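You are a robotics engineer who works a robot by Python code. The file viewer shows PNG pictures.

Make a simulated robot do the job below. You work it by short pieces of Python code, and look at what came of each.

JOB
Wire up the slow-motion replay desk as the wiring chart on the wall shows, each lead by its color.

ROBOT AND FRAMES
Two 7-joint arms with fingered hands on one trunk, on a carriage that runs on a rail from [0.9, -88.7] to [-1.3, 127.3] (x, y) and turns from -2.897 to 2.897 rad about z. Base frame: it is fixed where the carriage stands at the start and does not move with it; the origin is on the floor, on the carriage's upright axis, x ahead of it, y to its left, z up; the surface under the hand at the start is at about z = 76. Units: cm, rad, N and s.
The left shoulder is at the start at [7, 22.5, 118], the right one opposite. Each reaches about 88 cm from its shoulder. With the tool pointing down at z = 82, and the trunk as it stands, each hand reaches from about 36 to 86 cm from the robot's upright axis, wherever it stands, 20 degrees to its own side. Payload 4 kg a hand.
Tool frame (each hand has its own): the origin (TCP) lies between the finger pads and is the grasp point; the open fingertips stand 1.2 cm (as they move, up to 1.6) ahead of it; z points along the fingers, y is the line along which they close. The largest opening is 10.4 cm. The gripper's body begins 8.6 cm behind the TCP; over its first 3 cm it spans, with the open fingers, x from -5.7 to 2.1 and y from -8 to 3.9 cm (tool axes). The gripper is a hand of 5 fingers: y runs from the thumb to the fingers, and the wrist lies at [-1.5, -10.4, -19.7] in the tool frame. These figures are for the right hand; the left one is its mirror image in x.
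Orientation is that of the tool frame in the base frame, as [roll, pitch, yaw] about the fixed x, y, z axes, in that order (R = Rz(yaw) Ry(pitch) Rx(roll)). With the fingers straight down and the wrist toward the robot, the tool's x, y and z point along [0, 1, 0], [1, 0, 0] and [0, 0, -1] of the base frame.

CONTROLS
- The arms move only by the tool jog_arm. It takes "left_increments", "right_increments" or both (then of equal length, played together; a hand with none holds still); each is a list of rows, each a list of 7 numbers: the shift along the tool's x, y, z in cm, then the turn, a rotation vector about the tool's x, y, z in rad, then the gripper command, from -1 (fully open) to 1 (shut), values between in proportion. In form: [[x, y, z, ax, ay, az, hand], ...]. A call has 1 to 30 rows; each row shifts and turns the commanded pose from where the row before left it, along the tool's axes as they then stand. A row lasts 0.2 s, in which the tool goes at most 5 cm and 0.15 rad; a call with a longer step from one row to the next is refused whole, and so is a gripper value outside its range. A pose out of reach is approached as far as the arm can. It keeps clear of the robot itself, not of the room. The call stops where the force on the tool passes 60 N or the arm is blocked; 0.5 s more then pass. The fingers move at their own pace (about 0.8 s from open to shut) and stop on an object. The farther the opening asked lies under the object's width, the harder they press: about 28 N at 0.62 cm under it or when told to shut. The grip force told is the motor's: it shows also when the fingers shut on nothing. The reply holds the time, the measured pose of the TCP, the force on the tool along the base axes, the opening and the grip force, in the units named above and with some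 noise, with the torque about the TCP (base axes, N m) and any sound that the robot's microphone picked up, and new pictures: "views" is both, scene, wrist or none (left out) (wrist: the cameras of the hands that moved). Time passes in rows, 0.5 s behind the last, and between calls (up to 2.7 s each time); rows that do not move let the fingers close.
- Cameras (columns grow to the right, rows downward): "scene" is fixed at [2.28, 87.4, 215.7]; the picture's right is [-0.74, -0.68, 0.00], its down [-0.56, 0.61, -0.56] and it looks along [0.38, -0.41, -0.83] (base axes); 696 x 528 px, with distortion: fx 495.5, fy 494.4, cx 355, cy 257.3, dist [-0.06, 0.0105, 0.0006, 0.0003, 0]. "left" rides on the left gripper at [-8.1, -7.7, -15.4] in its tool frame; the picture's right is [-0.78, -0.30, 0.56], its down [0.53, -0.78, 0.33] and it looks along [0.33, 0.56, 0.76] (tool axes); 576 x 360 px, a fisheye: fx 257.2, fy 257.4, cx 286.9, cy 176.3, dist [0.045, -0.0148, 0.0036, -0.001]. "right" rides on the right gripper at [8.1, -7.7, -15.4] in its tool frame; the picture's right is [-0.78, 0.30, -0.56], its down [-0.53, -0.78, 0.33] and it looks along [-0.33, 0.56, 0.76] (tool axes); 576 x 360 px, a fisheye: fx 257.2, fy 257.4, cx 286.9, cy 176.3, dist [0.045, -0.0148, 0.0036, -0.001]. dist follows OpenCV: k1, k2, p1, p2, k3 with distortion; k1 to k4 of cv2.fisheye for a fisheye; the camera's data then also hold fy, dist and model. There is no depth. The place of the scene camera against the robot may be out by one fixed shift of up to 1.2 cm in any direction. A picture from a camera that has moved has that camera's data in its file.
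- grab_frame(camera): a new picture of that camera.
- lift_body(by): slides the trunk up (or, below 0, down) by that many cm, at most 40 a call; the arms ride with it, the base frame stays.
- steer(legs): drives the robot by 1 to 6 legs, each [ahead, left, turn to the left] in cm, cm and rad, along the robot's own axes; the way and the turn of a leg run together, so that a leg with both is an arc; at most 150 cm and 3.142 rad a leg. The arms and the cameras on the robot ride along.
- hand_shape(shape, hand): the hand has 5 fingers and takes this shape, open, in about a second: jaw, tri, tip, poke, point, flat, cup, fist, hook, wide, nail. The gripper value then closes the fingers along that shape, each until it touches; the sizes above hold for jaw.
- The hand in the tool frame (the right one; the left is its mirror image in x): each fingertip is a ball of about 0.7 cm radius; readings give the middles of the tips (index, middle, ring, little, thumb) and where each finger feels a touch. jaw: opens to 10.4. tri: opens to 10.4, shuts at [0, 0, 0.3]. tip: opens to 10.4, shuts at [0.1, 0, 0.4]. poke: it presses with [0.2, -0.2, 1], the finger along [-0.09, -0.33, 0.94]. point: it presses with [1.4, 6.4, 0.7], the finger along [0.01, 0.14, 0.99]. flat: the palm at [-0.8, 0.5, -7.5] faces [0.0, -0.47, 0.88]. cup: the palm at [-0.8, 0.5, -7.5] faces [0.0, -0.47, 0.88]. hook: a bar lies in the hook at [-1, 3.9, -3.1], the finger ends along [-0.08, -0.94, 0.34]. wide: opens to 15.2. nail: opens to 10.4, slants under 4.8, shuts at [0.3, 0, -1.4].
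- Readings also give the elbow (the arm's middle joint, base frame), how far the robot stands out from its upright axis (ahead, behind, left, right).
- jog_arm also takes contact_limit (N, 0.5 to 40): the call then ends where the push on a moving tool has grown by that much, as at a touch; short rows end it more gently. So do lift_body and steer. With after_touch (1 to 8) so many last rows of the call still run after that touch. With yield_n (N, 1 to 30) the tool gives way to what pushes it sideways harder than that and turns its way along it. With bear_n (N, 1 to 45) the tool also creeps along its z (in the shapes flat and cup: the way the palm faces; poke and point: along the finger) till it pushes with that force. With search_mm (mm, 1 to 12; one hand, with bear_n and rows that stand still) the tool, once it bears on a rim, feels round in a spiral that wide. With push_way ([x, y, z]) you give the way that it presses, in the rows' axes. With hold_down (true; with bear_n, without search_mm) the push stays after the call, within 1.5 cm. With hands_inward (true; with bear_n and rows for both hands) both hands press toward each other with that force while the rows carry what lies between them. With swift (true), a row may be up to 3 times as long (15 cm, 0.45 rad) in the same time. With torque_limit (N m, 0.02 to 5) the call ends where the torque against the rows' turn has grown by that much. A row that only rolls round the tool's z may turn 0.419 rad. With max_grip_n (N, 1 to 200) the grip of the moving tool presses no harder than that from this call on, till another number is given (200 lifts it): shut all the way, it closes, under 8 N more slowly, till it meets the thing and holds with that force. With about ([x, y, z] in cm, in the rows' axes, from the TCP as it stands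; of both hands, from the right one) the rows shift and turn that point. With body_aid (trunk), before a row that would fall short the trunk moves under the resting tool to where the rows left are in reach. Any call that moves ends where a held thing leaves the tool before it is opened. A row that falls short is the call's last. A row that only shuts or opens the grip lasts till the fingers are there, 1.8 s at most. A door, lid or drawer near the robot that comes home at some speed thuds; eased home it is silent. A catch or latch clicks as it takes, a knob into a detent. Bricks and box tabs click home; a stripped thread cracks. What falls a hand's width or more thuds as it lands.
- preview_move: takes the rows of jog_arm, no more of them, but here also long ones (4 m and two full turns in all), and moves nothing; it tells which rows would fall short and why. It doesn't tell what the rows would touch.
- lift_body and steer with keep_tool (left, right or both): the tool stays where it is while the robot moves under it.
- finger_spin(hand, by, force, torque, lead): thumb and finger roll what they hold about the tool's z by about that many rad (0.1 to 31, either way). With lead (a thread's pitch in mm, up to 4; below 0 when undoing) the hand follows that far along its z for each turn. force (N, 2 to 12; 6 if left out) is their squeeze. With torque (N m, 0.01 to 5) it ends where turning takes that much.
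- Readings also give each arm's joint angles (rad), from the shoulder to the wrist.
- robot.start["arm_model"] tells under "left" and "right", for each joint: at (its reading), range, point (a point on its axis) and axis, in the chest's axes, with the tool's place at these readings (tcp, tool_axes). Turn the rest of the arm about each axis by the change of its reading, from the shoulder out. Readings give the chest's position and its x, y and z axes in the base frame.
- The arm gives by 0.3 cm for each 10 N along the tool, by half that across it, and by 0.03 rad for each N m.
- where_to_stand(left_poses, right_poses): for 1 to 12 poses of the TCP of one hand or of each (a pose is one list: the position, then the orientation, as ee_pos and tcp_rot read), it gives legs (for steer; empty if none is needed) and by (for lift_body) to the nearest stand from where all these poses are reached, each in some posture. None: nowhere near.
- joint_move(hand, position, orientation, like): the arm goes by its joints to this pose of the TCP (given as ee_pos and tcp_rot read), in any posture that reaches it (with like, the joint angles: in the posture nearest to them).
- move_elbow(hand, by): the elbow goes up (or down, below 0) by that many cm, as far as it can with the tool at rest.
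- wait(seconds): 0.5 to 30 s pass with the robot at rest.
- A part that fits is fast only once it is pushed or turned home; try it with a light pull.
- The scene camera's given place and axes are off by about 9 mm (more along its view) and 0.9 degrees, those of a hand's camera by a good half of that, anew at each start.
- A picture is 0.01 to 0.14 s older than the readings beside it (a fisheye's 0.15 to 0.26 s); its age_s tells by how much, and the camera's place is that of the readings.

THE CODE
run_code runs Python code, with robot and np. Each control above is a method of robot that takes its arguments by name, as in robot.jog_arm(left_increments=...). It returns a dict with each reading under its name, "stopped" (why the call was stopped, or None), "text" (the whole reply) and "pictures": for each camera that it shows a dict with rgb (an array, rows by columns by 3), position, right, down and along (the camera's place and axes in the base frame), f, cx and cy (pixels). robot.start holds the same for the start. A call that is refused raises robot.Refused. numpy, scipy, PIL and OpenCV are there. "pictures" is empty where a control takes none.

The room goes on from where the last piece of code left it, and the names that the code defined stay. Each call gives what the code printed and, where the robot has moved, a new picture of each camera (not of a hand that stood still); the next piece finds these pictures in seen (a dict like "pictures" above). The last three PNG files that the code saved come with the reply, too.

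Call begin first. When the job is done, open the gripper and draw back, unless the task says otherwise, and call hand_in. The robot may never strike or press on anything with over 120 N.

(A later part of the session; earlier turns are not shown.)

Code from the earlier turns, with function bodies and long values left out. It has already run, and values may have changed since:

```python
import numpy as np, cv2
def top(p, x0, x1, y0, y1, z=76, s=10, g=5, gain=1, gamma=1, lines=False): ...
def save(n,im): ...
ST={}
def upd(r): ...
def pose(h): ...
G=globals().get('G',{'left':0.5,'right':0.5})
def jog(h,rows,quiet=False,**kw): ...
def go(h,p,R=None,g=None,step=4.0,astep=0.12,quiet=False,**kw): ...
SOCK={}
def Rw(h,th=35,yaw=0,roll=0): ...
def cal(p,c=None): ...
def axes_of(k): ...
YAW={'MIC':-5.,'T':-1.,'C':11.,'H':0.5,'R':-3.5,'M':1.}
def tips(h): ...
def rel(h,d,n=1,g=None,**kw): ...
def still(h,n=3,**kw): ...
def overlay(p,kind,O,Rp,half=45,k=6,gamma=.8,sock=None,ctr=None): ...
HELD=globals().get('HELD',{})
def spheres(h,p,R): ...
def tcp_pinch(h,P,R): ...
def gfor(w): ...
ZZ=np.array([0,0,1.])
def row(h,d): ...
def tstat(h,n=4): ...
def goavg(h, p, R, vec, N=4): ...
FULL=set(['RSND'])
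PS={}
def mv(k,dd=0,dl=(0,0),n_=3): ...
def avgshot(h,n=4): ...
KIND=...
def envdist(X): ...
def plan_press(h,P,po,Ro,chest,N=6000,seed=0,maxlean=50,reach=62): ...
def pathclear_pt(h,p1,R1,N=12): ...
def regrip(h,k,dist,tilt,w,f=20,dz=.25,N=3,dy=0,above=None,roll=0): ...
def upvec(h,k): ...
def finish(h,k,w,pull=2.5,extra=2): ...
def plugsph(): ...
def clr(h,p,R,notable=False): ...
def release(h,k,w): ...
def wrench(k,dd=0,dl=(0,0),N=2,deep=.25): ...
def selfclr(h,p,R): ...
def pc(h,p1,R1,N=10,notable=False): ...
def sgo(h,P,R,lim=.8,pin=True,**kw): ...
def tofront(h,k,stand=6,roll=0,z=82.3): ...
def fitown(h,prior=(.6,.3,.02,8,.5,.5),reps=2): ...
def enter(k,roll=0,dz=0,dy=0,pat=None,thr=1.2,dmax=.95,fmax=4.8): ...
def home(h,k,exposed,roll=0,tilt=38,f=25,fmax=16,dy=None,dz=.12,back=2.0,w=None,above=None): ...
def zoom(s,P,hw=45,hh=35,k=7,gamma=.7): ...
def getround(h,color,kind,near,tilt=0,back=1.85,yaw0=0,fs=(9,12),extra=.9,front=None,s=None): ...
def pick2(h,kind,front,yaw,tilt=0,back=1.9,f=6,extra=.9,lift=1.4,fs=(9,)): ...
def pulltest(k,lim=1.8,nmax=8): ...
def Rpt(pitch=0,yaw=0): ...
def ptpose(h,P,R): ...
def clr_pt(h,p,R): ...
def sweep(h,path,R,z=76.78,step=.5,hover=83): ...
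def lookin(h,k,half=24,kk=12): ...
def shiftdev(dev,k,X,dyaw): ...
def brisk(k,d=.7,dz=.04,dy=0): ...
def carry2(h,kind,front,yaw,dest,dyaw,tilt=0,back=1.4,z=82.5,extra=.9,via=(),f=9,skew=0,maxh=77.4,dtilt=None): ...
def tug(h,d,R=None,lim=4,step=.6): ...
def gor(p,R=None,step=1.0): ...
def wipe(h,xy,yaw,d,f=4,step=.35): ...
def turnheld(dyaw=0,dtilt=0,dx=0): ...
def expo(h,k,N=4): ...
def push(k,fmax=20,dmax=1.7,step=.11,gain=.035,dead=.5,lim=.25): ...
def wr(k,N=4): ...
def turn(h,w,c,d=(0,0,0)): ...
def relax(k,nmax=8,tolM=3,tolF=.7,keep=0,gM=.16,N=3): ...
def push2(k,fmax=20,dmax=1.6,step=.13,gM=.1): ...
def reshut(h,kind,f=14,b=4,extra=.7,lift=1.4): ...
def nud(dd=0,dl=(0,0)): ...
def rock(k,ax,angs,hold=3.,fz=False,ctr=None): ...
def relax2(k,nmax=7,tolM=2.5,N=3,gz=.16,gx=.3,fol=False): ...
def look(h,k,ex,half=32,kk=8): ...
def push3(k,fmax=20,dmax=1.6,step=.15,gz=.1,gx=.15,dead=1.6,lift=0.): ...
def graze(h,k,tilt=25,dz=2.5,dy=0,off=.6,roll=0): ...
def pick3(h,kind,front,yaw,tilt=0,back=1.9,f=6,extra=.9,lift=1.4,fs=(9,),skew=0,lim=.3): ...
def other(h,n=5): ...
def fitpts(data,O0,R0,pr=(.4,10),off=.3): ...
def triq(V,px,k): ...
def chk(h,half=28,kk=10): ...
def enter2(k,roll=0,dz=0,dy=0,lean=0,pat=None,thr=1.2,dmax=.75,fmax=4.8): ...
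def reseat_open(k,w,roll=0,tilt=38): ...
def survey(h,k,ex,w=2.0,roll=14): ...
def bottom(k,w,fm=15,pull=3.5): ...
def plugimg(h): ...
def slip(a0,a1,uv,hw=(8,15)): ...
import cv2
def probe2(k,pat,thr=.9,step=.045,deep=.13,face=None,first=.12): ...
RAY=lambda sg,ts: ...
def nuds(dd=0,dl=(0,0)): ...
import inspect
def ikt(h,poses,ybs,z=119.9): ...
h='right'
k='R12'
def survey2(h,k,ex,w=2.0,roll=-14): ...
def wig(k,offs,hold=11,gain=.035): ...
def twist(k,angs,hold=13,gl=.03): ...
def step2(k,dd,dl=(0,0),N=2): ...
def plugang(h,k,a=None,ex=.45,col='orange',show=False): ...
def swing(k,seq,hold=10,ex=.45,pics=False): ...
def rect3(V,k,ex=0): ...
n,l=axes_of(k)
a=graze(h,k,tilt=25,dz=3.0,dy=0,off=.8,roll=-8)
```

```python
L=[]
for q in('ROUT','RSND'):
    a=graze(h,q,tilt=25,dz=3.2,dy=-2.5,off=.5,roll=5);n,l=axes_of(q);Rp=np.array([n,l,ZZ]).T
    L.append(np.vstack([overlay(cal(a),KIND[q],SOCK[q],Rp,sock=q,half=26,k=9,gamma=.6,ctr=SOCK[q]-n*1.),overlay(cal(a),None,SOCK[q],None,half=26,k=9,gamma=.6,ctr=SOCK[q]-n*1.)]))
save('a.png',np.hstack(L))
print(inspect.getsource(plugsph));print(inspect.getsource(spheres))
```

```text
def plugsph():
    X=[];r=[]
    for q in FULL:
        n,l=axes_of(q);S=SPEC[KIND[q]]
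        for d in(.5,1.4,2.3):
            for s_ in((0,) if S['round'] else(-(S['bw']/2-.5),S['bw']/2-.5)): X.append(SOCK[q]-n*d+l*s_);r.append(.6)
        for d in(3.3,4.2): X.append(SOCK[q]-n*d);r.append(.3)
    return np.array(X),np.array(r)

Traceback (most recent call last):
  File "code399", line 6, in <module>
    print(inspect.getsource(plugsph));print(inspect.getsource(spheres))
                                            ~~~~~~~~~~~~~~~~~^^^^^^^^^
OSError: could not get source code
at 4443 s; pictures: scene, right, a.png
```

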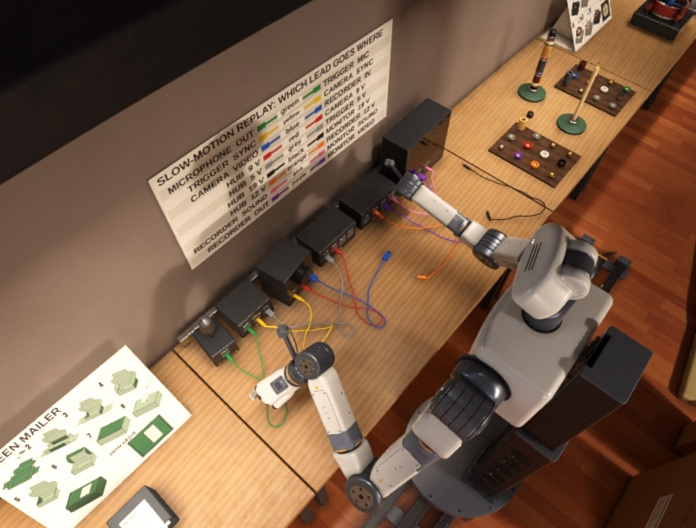

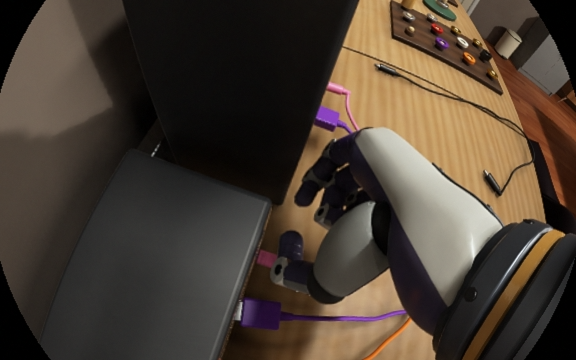

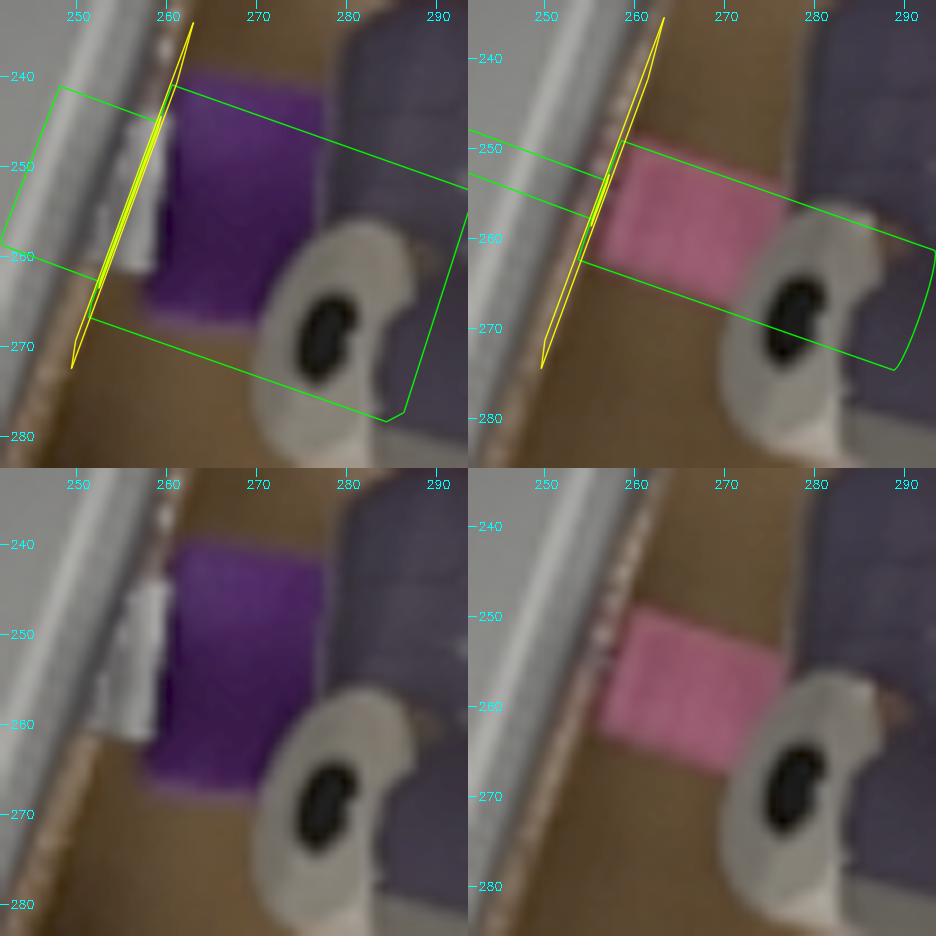

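```python
k='ROUT';n,l=axes_of(k);FULL.discard(k)
sgo(h,SOCK[k]-n*7+[0,0,4],Rw(h,30,0,0),step=2)
for w in(1.3,):
    G[h]=gfor(w);still(h,n=4,quiet=True)
    print('tips',np.array(ST[h+'_fingertips']).round(2))
    X,r=spheres(h,np.zeros(3),np.eye(3));print(np.c_[X,r][:14].round(2))
    for tilt in(20,30,38,45,52):
        print(tilt,[(roll,clr(h,tcp_pinch(h,SOCK[k]-n*3.4,Rw(h,tilt,YAW['R'],roll)),Rw(h,tilt,YAW['R'],roll))[0]) for roll in(-8,0,8)])
a=avgshot(h,4);save('a.png',cv2.resize(a['rgb'],None,fx=2,fy=2,interpolation=cv2.INTER_CUBIC))
save('b.png',top(cal(a),58,72,-11,7,z=80,s=55,g=1,gamma=.7))
```

```text
tips [[ 0.3   1.27 -1.44]
 [-0.92 -0.41 -4.71]
 [-2.52 -0.71 -5.57]
 [-3.68 -0.84 -6.22]
 [ 0.21 -1.46 -1.54]]
[[ 0.3  1.2 -1.4  0.8]
 [ 0.3 -1.2 -1.4  0.8]
 [ 0.3 -3.6 -1.7  1. ]
 [ 0.6 -4.  -4.   1.2]
 [ 1.  -4.2 -6.5  1.6]
 [ 0.5 -3.5 -9.   2.2]
 [ 0.5  3.  -2.7  0.9]
 [ 0.6  4.  -5.   1.1]
 [ 0.6  3.  -8.5  1.4]
 [-1.2  3.  -4.7  1.1]
 [-2.8  2.8 -4.9  1.1]
 [-4.3  2.2 -5.3  1.1]
 [-4.   0.  -4.8  1. ]
 [-4.   1.  -8.5  1.8]]
20 [(-8, (-0.32, 'plug', 2)), (0, (-0.3, 'plug', 2)), (8, (-0.03, 'plug', 2))]
30 [(-8, (-0.31, 'plug', 2)), (0, (-0.3, 'plug', 2)), (8, (-0.03, 'plug', 2))]
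38 [(-8, (-0.29, 'plug', 2)), (0, (-0.3, 'plug', 2)), (8, (-0.04, 'plug', 2))]
45 [(-8, (-0.28, 'plug', 2)), (0, (-0.29, 'plug', 2)), (8, (-0.04, 'plug', 2))]
52 [(-8, (-0.26, 'plug', 2)), (0, (-0.29, 'plug', 2)), (8, (-0.05, 'plug', 2))]
at 4446 s; pictures: scene, right, a.png, b.png
```

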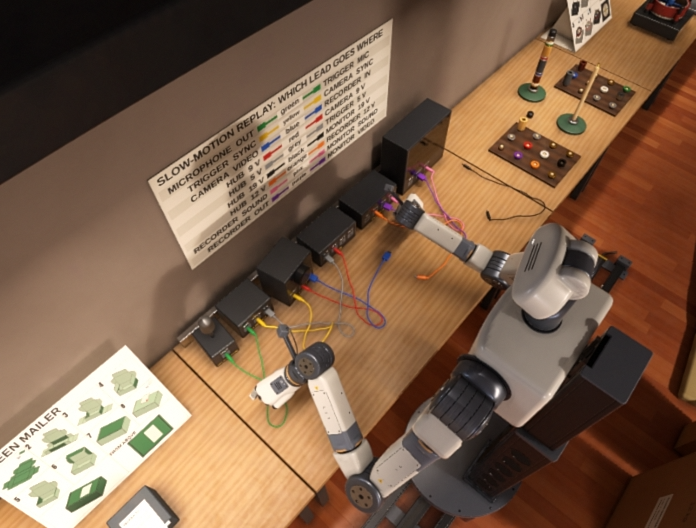

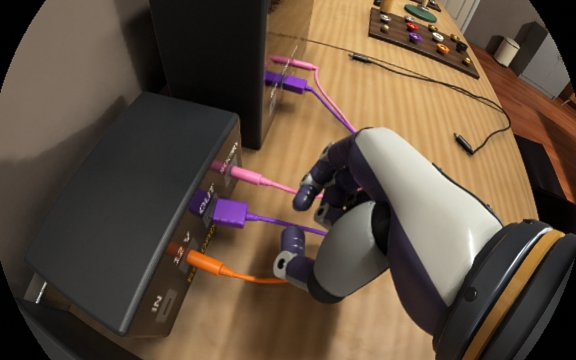

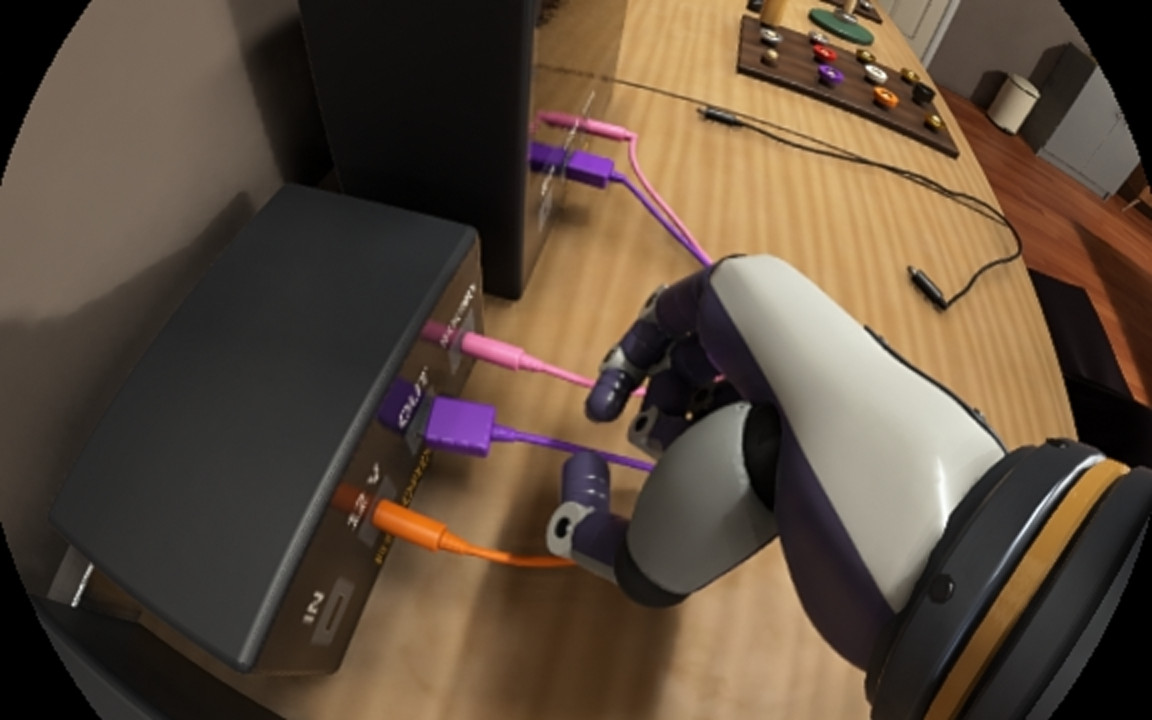

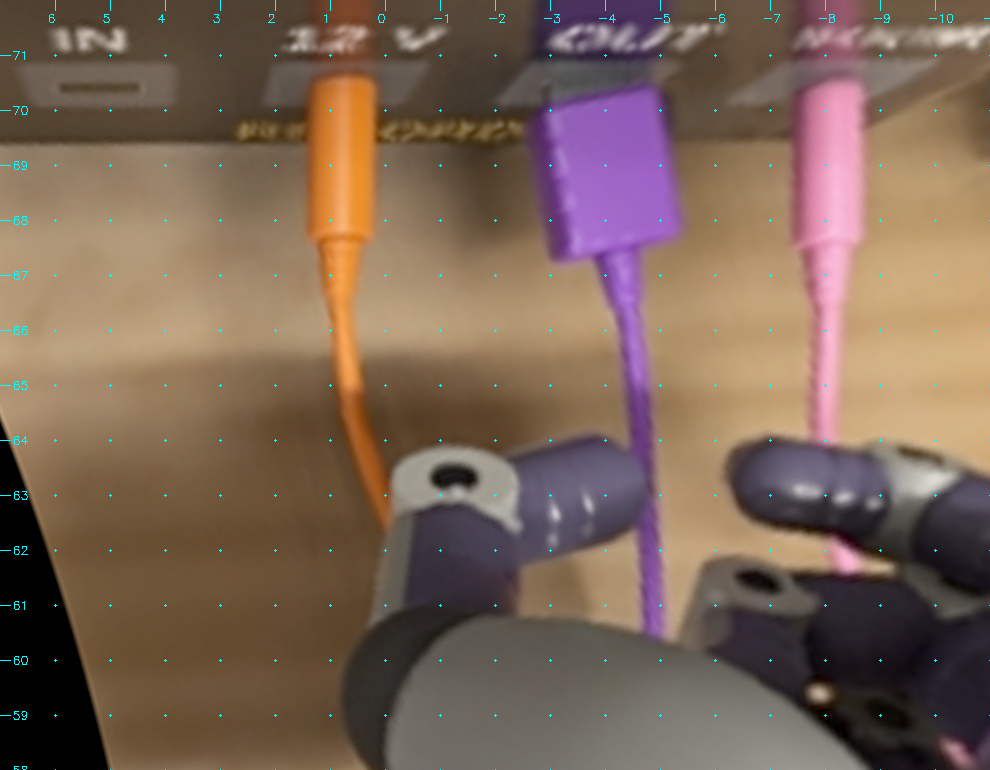

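```python
G[h]=gfor(1.1);still(h,n=4,quiet=True)
for roll in(0,4,8,12):
    R=Rw(h,35,YAW['R']+2,roll);print(roll,[clr(h,tcp_pinch(h,P,R),R) for P in([66.35,-4.2,80],[66.9,-3.7,80])])
R=Rw(h,35,YAW['R']+2,6);sgo(h,[66.2,-4.25,81.6],R,step=1.5,lim=.3);upd(robot.wait(seconds=.5))
a=avgshot(h,4);save('a.png',zoom(a,[67.5,-4,80],hw=60,hh=55,k=8,gamma=.6));print(tips(h)[[0,4]])
```

```text
0 [[(0.11, 'plug', 6), (3.07, 'R', 0)], [(-0.05, 'plug', 2), (2.53, 'R', 0)]]
4 [[(-0.12, 'plug', 6), (3.07, 'R', 0)], [(0.04, 'plug', 2), (2.53, 'R', 0)]]
8 [[(-0.34, 'plug', 6), (2.99, 'table', 0)], [(0.04, 'plug', 6), (2.53, 'R', 0)]]
12 [[(-0.54, 'plug', 6), (2.9, 'table', 0)], [(-0.12, 'plug', 6), (2.53, 'R', 0)]]
[[66.29 -5.72 81.59]
 [66.11 -3.01 81.91]]
at 4448 s; pictures: scene, right, a.png
```

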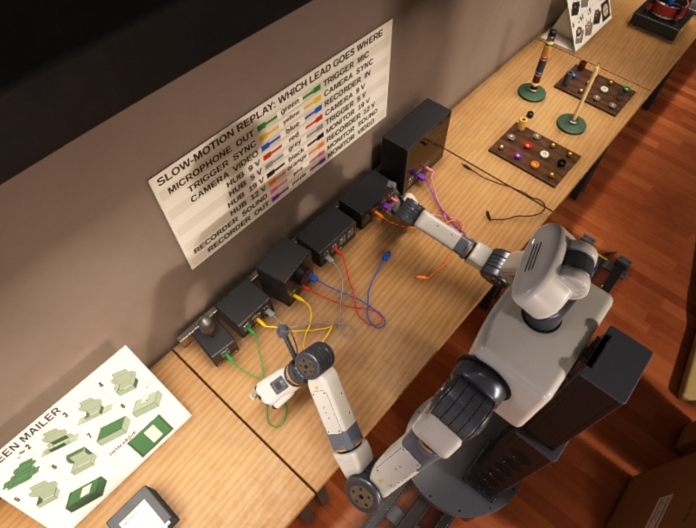

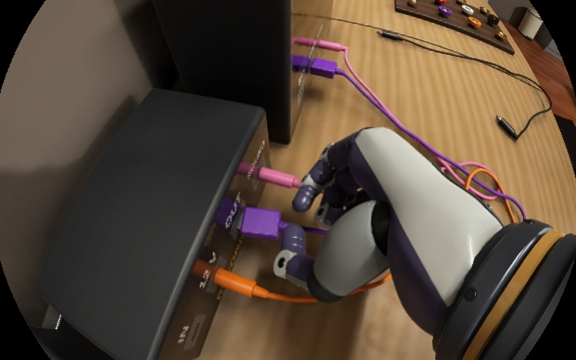

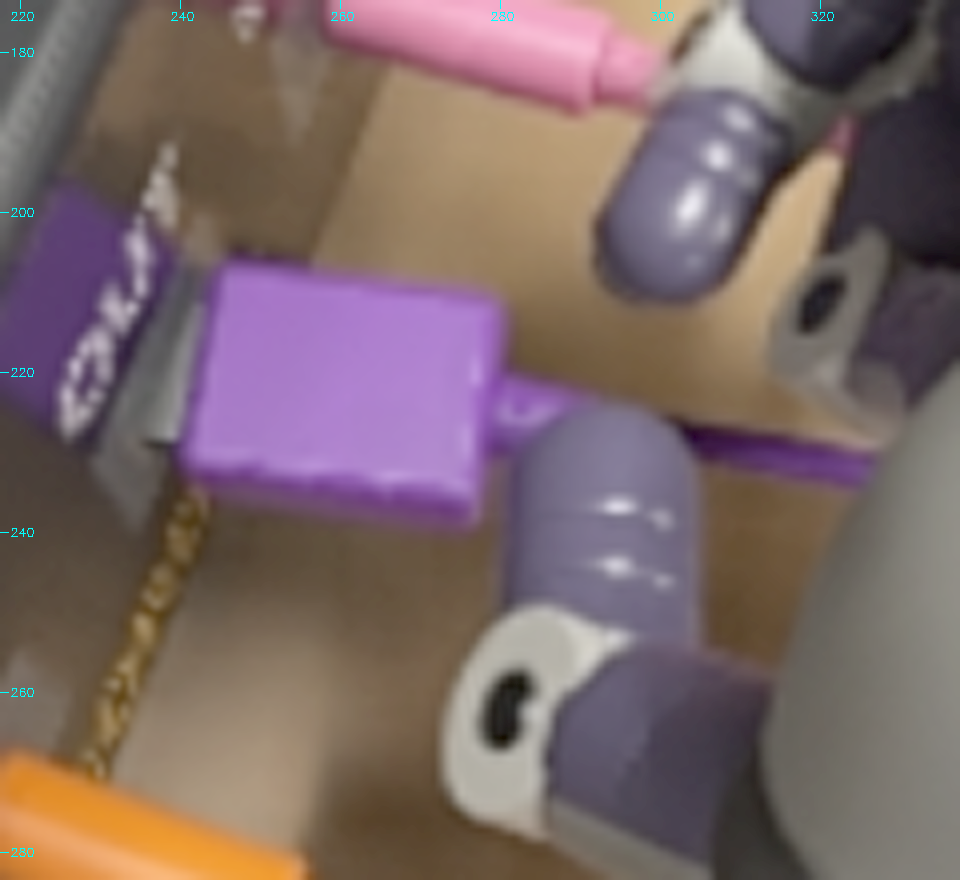

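```python
HELD['h']=h
R=Rw(h,35,YAW['R']+1,1);go(h,tcp_pinch(h,[66.25,-4.2,80.7],R),R,step=.4,astep=.04,quiet=True,contact_limit=3)
goavg(h,tcp_pinch(h,[66.25,-4.2,80.12],R),R,[0,0,-.6],N=3)
G[h]=gfor(.65);r=still(h,n=4,max_grip_n=8);print(tips(h)[[0,4]])
PS.update(d=0,lat=np.zeros(2),snap=False)
def st3(k,dd,dl=(0,0)):
    h=HELD['h'];step2(k,dd,dl);t=ST.get(h+'_touch');print('    touch',t,'w',ST[h+'_gripper_width'],'gf',ST[h+'_grip_force'])
for i in range(4): st3(k,.1,(.11,0))
a=avgshot(h,4);save('a.png',zoom(a,[68,-3.7,80],hw=60,hh=55,k=8,gamma=.6))
```

```text
right p=[66.85 -3.96 79.35] F=[0.1 0.1 0.6] w=1.20 gf=0.1 err 0.34 cm 0.009 rad
right p=[66.78 -3.93 78.66] F=[-0.14 -0.19  0.21] w=0.76 gf=0.1
[[66.27 -5.06 79.88]
 [66.15 -2.82 80.02]]
d 0.10 dc 0.10 [0.11 0.  ] F [-0.1  0.1  0.1] M [ 1.  1. -2.] Ms [ 1.  1. -3.] 
    touch [[0.38, 0.44, -1.44], None, None, None, [0.31, -0.64, -1.63]] w 0.76 gf 0.0
d 0.20 dc 0.20 [0.22 0.  ] F [-0.1 -0.2  0. ] M [-5.  2.  2.] Ms [-5.  2.  2.] 
    touch [[0.21, 0.45, -1.16], None, None, None, None] w 0.81 gf 0.1
d 0.30 dc 0.31 [0.33 0.  ] F [ 0.2 -0.2 -0.5] M [-3.  1.  2.] Ms [-3. -0.  2.] 
    touch [[0.3, 0.4, -1.26], None, None, None, None] w 0.83 gf 0.0
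d 0.40 dc 0.35 [0.44 0.  ] F [-1.  -0.1  0.1] M [-2.  3.  2.] Ms [-2.  3.  2.] 
    touch [None, None, None, None, [0.86, -0.66, -0.73]] w 0.8 gf 0.2
at 4461 s; pictures: scene, right, a.png
```

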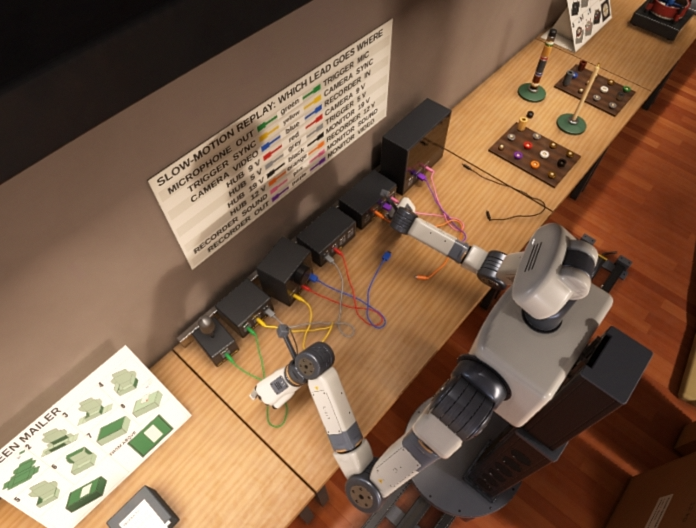

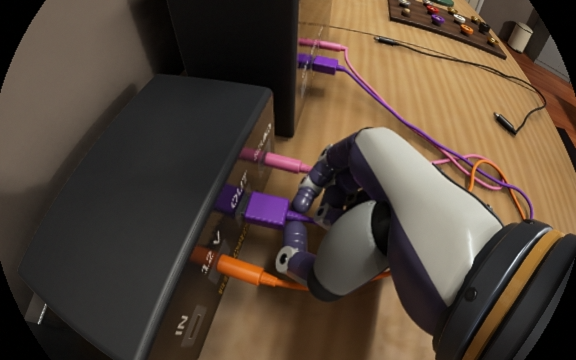

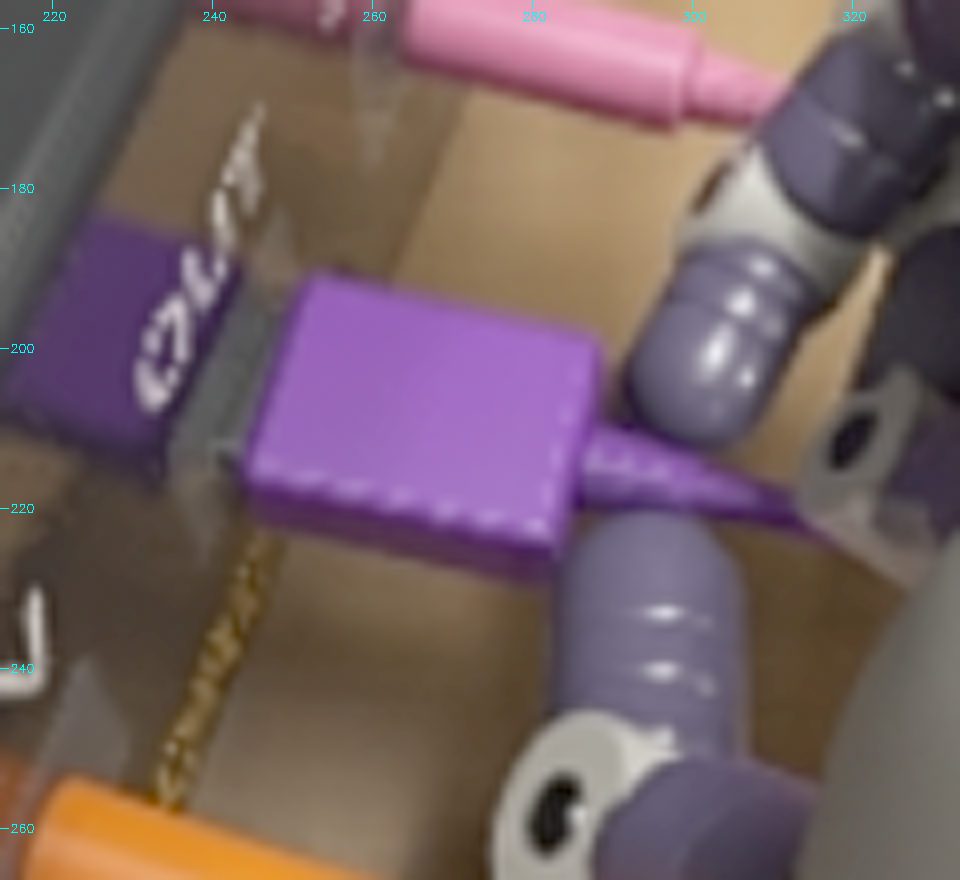

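```python
G[h]=gfor(.4);r=still(h,n=4,max_grip_n=10)
for i in range(9):
    st3(k,.1,(.04 if i<2 else 0,0))
    if -PS['F'][0]>13: break
a=avgshot(h,4);save('a.png',zoom(a,[68,-3.7,80],hw=60,hh=55,k=8,gamma=.6))
```

```text
right p=[67.23 -3.6  78.74] F=[-0.69 -0.27  0.19] w=0.41 gf=1.7 | right_touch: [[0.35, 0.32, -1.3], -, -, -, [0.16, -0.29, -1.26]]
d 0.50 dc 0.41 [0.48 0.  ] F [-2.  -0.7  0.1] M [ 1.  2. -0.] Ms [1. 2. 1.] 
    touch [[0.46, 0.36, -0.94], None, None, None, [0.36, -0.4, -1.04]] w 0.34 gf 0.7
d 0.60 dc 0.43 [0.52 0.  ] F [-3.7 -0.  -0.1] M [ 0.  0. -0.] Ms [ 0.  0. -0.] 
    touch [[0.57, 0.35, -0.83], None, None, None, [0.54, -0.42, -1.09]] w 0.34 gf 1.2
d 0.70 dc 0.41 [0.52 0.  ] F [-6.4 -0.5  0.2] M [ 1. -0. -1.] Ms [1. 0. 0.] 
    touch [[0.6, 0.42, -0.68], None, None, None, [0.53, -0.45, -0.91]] w 0.38 gf 1.2
d 0.80 dc 0.42 [0.52 0.  ] F [-8.3 -1.2 -0.2] M [-1.  5. -2.] Ms [-1.  5.  0.] 
    touch [[0.61, 0.45, -0.77], None, None, None, [0.64, -0.38, -0.94]] w 0.39 gf 0.4
d 0.90 dc 0.54 [0.52 0.  ] F [-8.  -1.2  0.2] M [ 1.  1. -3.] Ms [ 1.  2. -0.] 
    touch [[0.59, 0.44, -0.79], None, None, None, [0.64, -0.37, -0.9]] w 0.39 gf 0.4
d 1.00 dc 0.54 [0.52 0.  ] F [-10.1  -1.8   0.2] M [1. 5. 0.] Ms [1. 5. 4.] 
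    touch [[0.69, 0.42, -0.73], None, None, None, [0.6, -0.34, -0.93]] w 0.38 gf 0.0
d 1.10 dc 0.60 [0.52 0.  ] F [-11.1  -1.6  -0. ] M [-3.  5. -0.] Ms [-3.  5.  3.] 
    touch [[0.75, 0.42, -0.73], None, None, None, [0.53, -0.38, -1.0]] w 0.45 gf 1.4
d 1.20 dc 0.71 [0.52 0.  ] F [-10.8  -1.5   0.1] M [ 1.  5. -3.] Ms [ 1.  5. -0.] 
    touch [[0.72, 0.4, -0.81], None, None, None, [0.61, -0.37, -0.89]] w 0.45 gf 1.2
d 1.30 dc 0.75 [0.52 0.  ] F [-12.2  -1.2  -0.4] M [-0.  4. -1.] Ms [-0.  4.  2.] 
    touch [[0.67, 0.44, -0.88], None, None, None, [0.47, -0.43, -1.02]] w 0.45 gf 1.4
at 4479 s; pictures: scene, right, a.png
```

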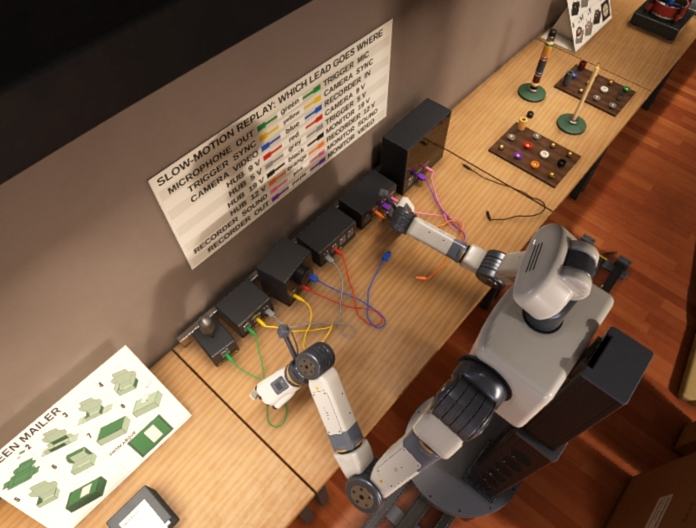

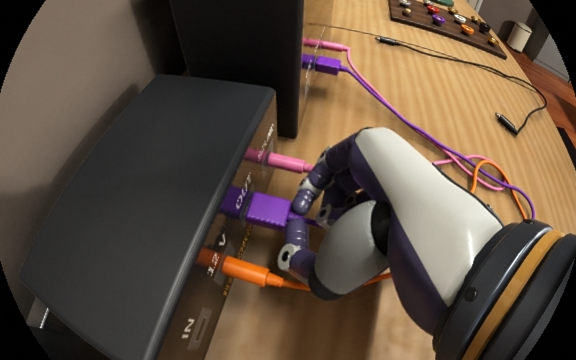

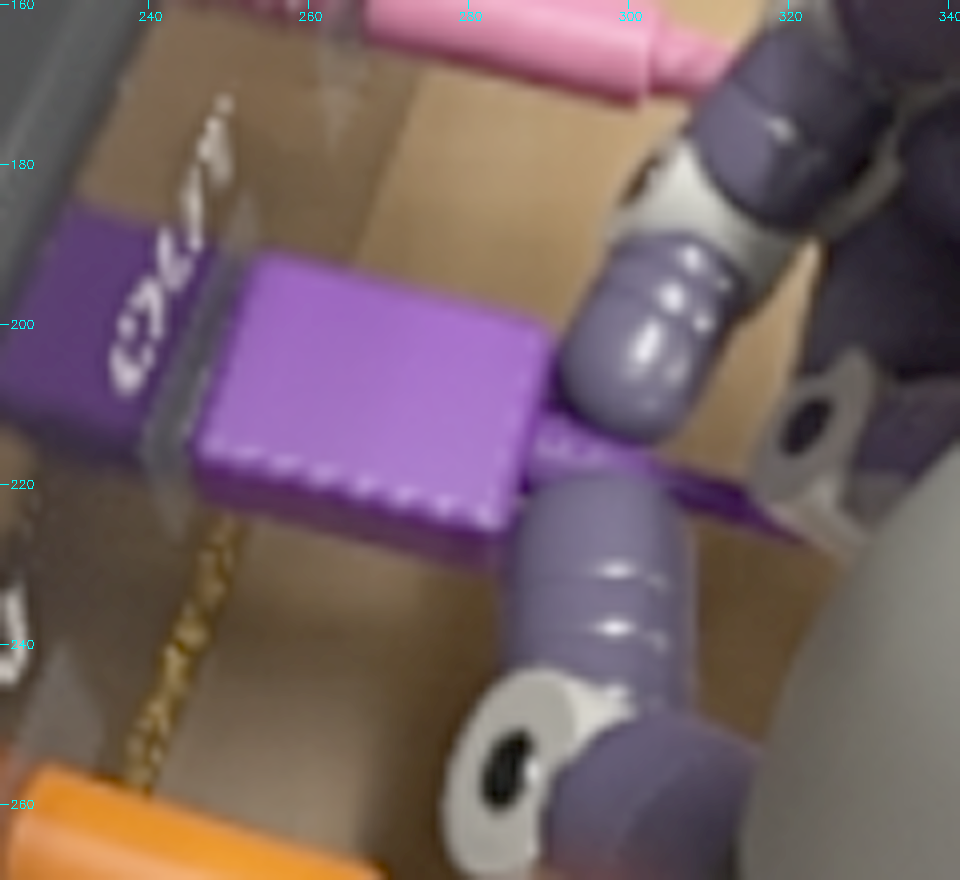

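```python
for i in range(6):
    st3(k,.1,(-.03 if i<2 else 0,0))
    if -PS['F'][0]>17: break
a=avgshot(h,4);save('a.png',zoom(a,[68,-3.7,80],hw=60,hh=55,k=8,gamma=.6))
```

```text
d 1.40 dc 0.76 [0.49 0.  ] F [-14.1  -1.1  -0. ] M [ 2.  8. -3.] Ms [ 2.  8. -1.] 
    touch [[0.71, 0.42, -0.81], None, None, None, [0.58, -0.4, -1.14]] w 0.44 gf 2.4
d 1.50 dc 0.70 [0.46 0.  ] F [-17.6  -0.5  -0.2] M [-1. 10. -8.] Ms [-1. 10. -7.] 
    touch [[0.74, 0.45, -0.81], None, None, None, [0.4, -0.41, -1.07]] w 0.45 gf 3.4
at 4483 s; pictures: scene, a.png
```

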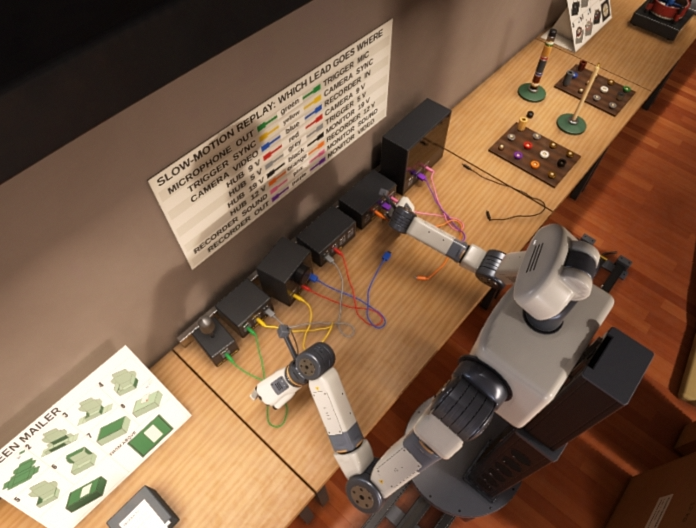

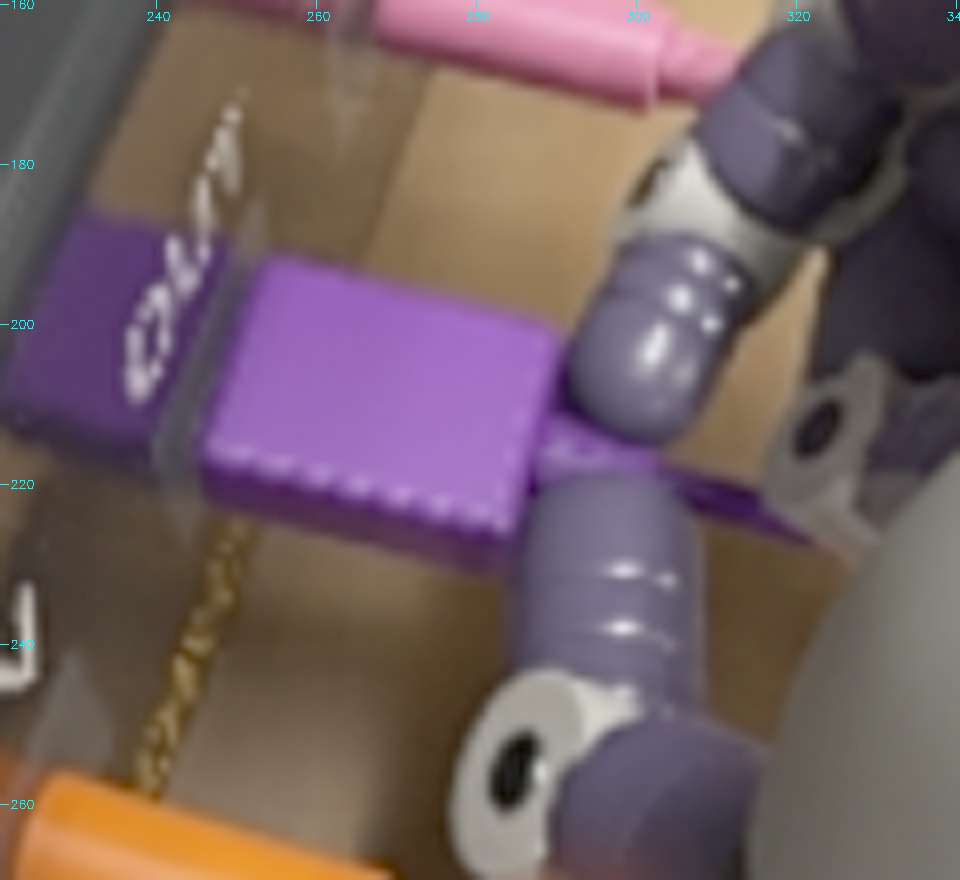

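```python
mv(k,-.6);mv(k,-.5);G[h]=gfor(1.1);still(h,n=4,quiet=True);jog(h,[row(h,-n*.15+ZZ*.5)]*4,quiet=True,contact_limit=4);FULL.add(k)
rel(h,[-1,0,1.5],n=2,quiet=True)
def gz(h,q,**kw):
    a=graze(h,q,**kw);n,l=axes_of(q);Rp=np.array([n,l,ZZ]).T
    return np.vstack([overlay(cal(a),KIND[q],SOCK[q],Rp,sock=q,half=24,k=9,gamma=.6,ctr=SOCK[q]-n*1.),overlay(cal(a),None,SOCK[q],None,half=24,k=9,gamma=.6,ctr=SOCK[q]-n*1.)])
L=[gz(h,q,tilt=25,dz=3.4,dy=-4.5,off=.3,roll=8) for q in('R12','ROUT')]+[gz(h,'RSND',tilt=28,dz=3.4,dy=-1,off=.3,roll=0)]
save('a.png',np.hstack(L))
```

```text
Traceback (most recent call last):
  File "code405", line 6, in <module>
    L=[gz(h,q,tilt=25,dz=3.4,dy=-4.5,off=.3,roll=8) for q in('R12','ROUT')]+[gz(h,'RSND',tilt=28,dz=3.4,dy=-1,off=.3,roll=0)]
       ~~^^^^^^^^^^^^^^^^^^^^^^^^^^^^^^^^^^^^^^^^^^
  File "code405", line 4, in gz
    a=graze(h,q,**kw);n,l=axes_of(q);Rp=np.array([n,l,ZZ]).T
  File "code288", line 3, in graze
    sgo(h,P,R,step=1.5,lim=.5);upd(robot.wait(seconds=.5));return avgshot(h,5)
    ~~~^^^^^^^^^^^^^^^^^^^^^^^
  File "code162", line 12, in sgo
    if c[0]<lim or s_<3: raise Exception('blocked %s self %s'%(c,s_))
                         ^^^^^^^^^^^^^^^^^^^^^^^^^^^^^^^^^^^^^^^^^^^^
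Exception: blocked (0.46, 'R', 2) self 47.4
at 4489 s; pictures: scene, right
```

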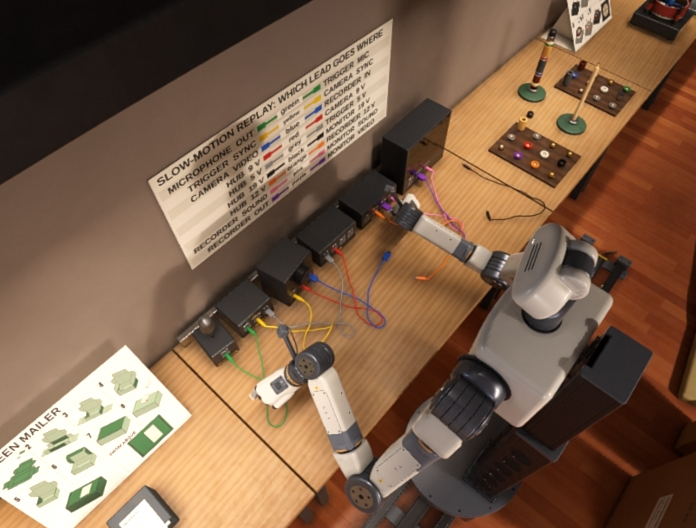

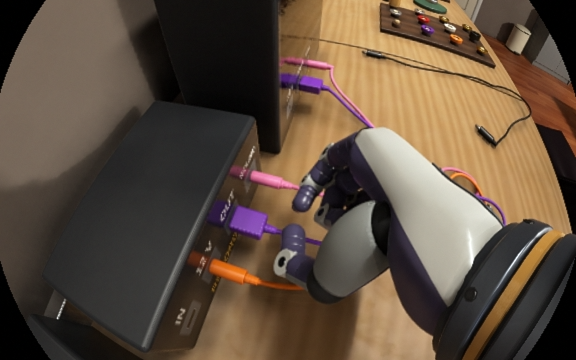

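```python
L=[gz(h,q,tilt=20,dz=3.4,dy=dy,off=.4,roll=ro) for q,dy,ro in(('R12',-1,0),('ROUT',-1,0),('RSND',-1,0))]
save('a.png',np.hstack(L))
```

```text
at 4494 s; pictures: scene, right, a.png
```

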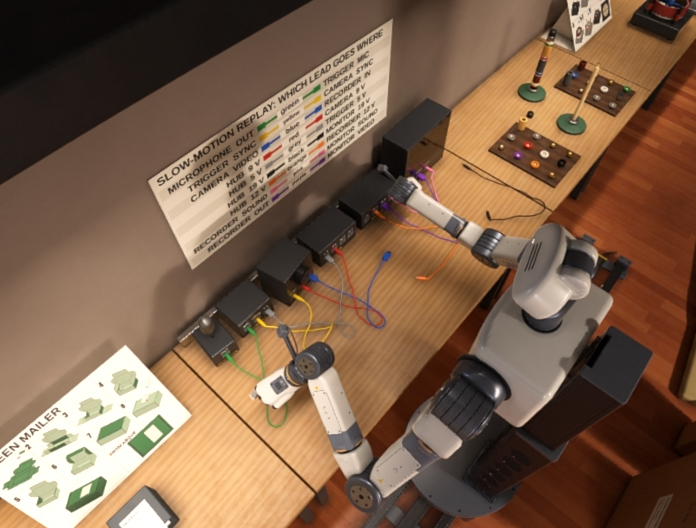

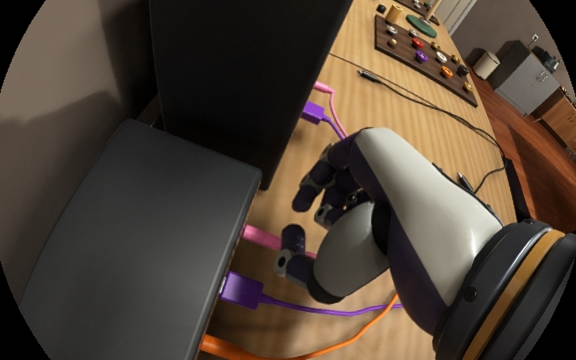

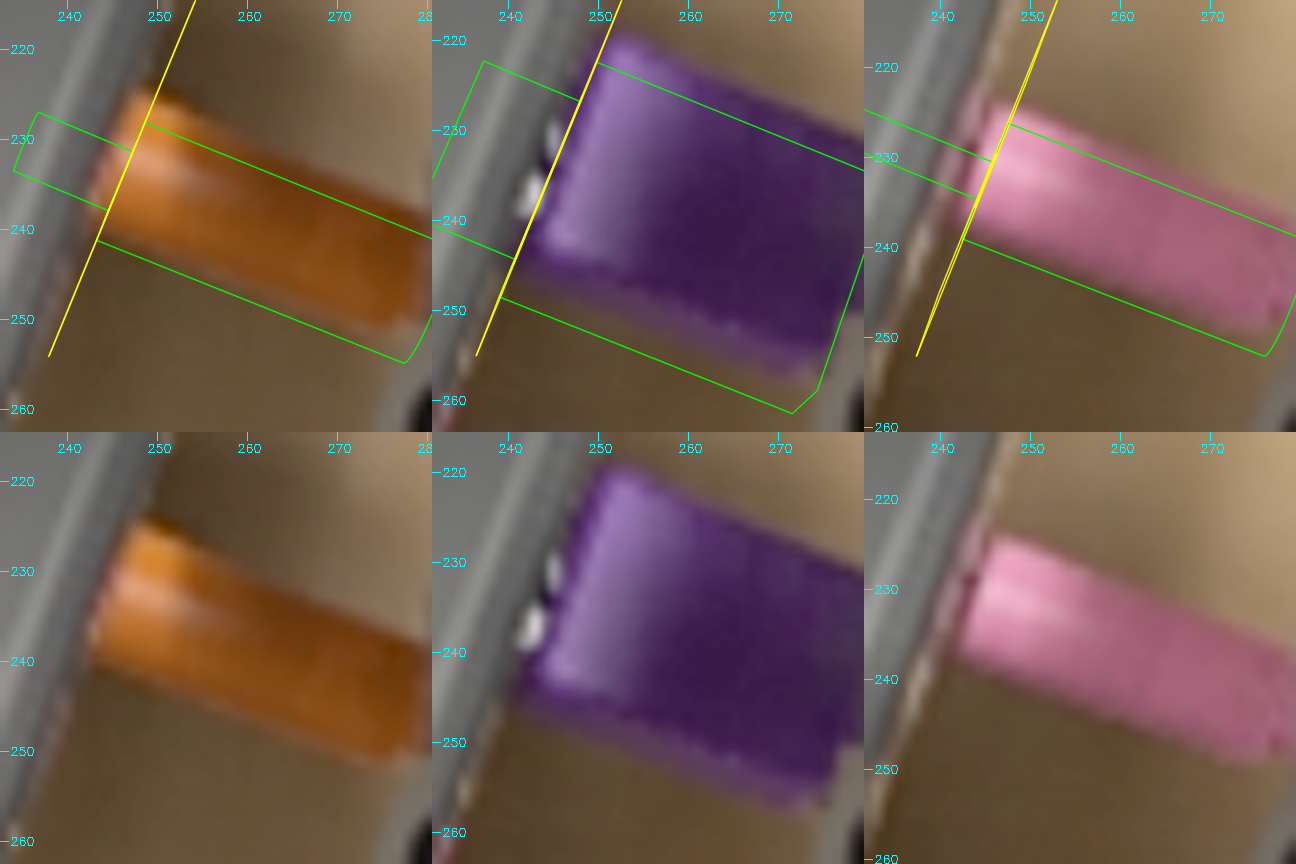

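```python
h='right'
rel(h,[-4,0,2],n=3,quiet=True)
G[h]=gfor(2.9)
sgo(h,[54,0,88],Rw(h,12,20),step=3);upd(robot.wait(seconds=.5));a=avgshot(h,3)
g='left';sgo(g,[50,42,90],Rw(g,12,-25),step=4);upd(robot.wait(seconds=.5));b=avgshot(g,3)
save('a.png',top(cal(a),35,70,-12,22,z=76.8,s=24,g=2,gamma=.7))
save('b.png',top(cal(b),32,72,0,48,z=76.5,s=20,g=5,gamma=.7))
```

```text
at 4499 s; pictures: scene, right, left, a.png, b.png
```

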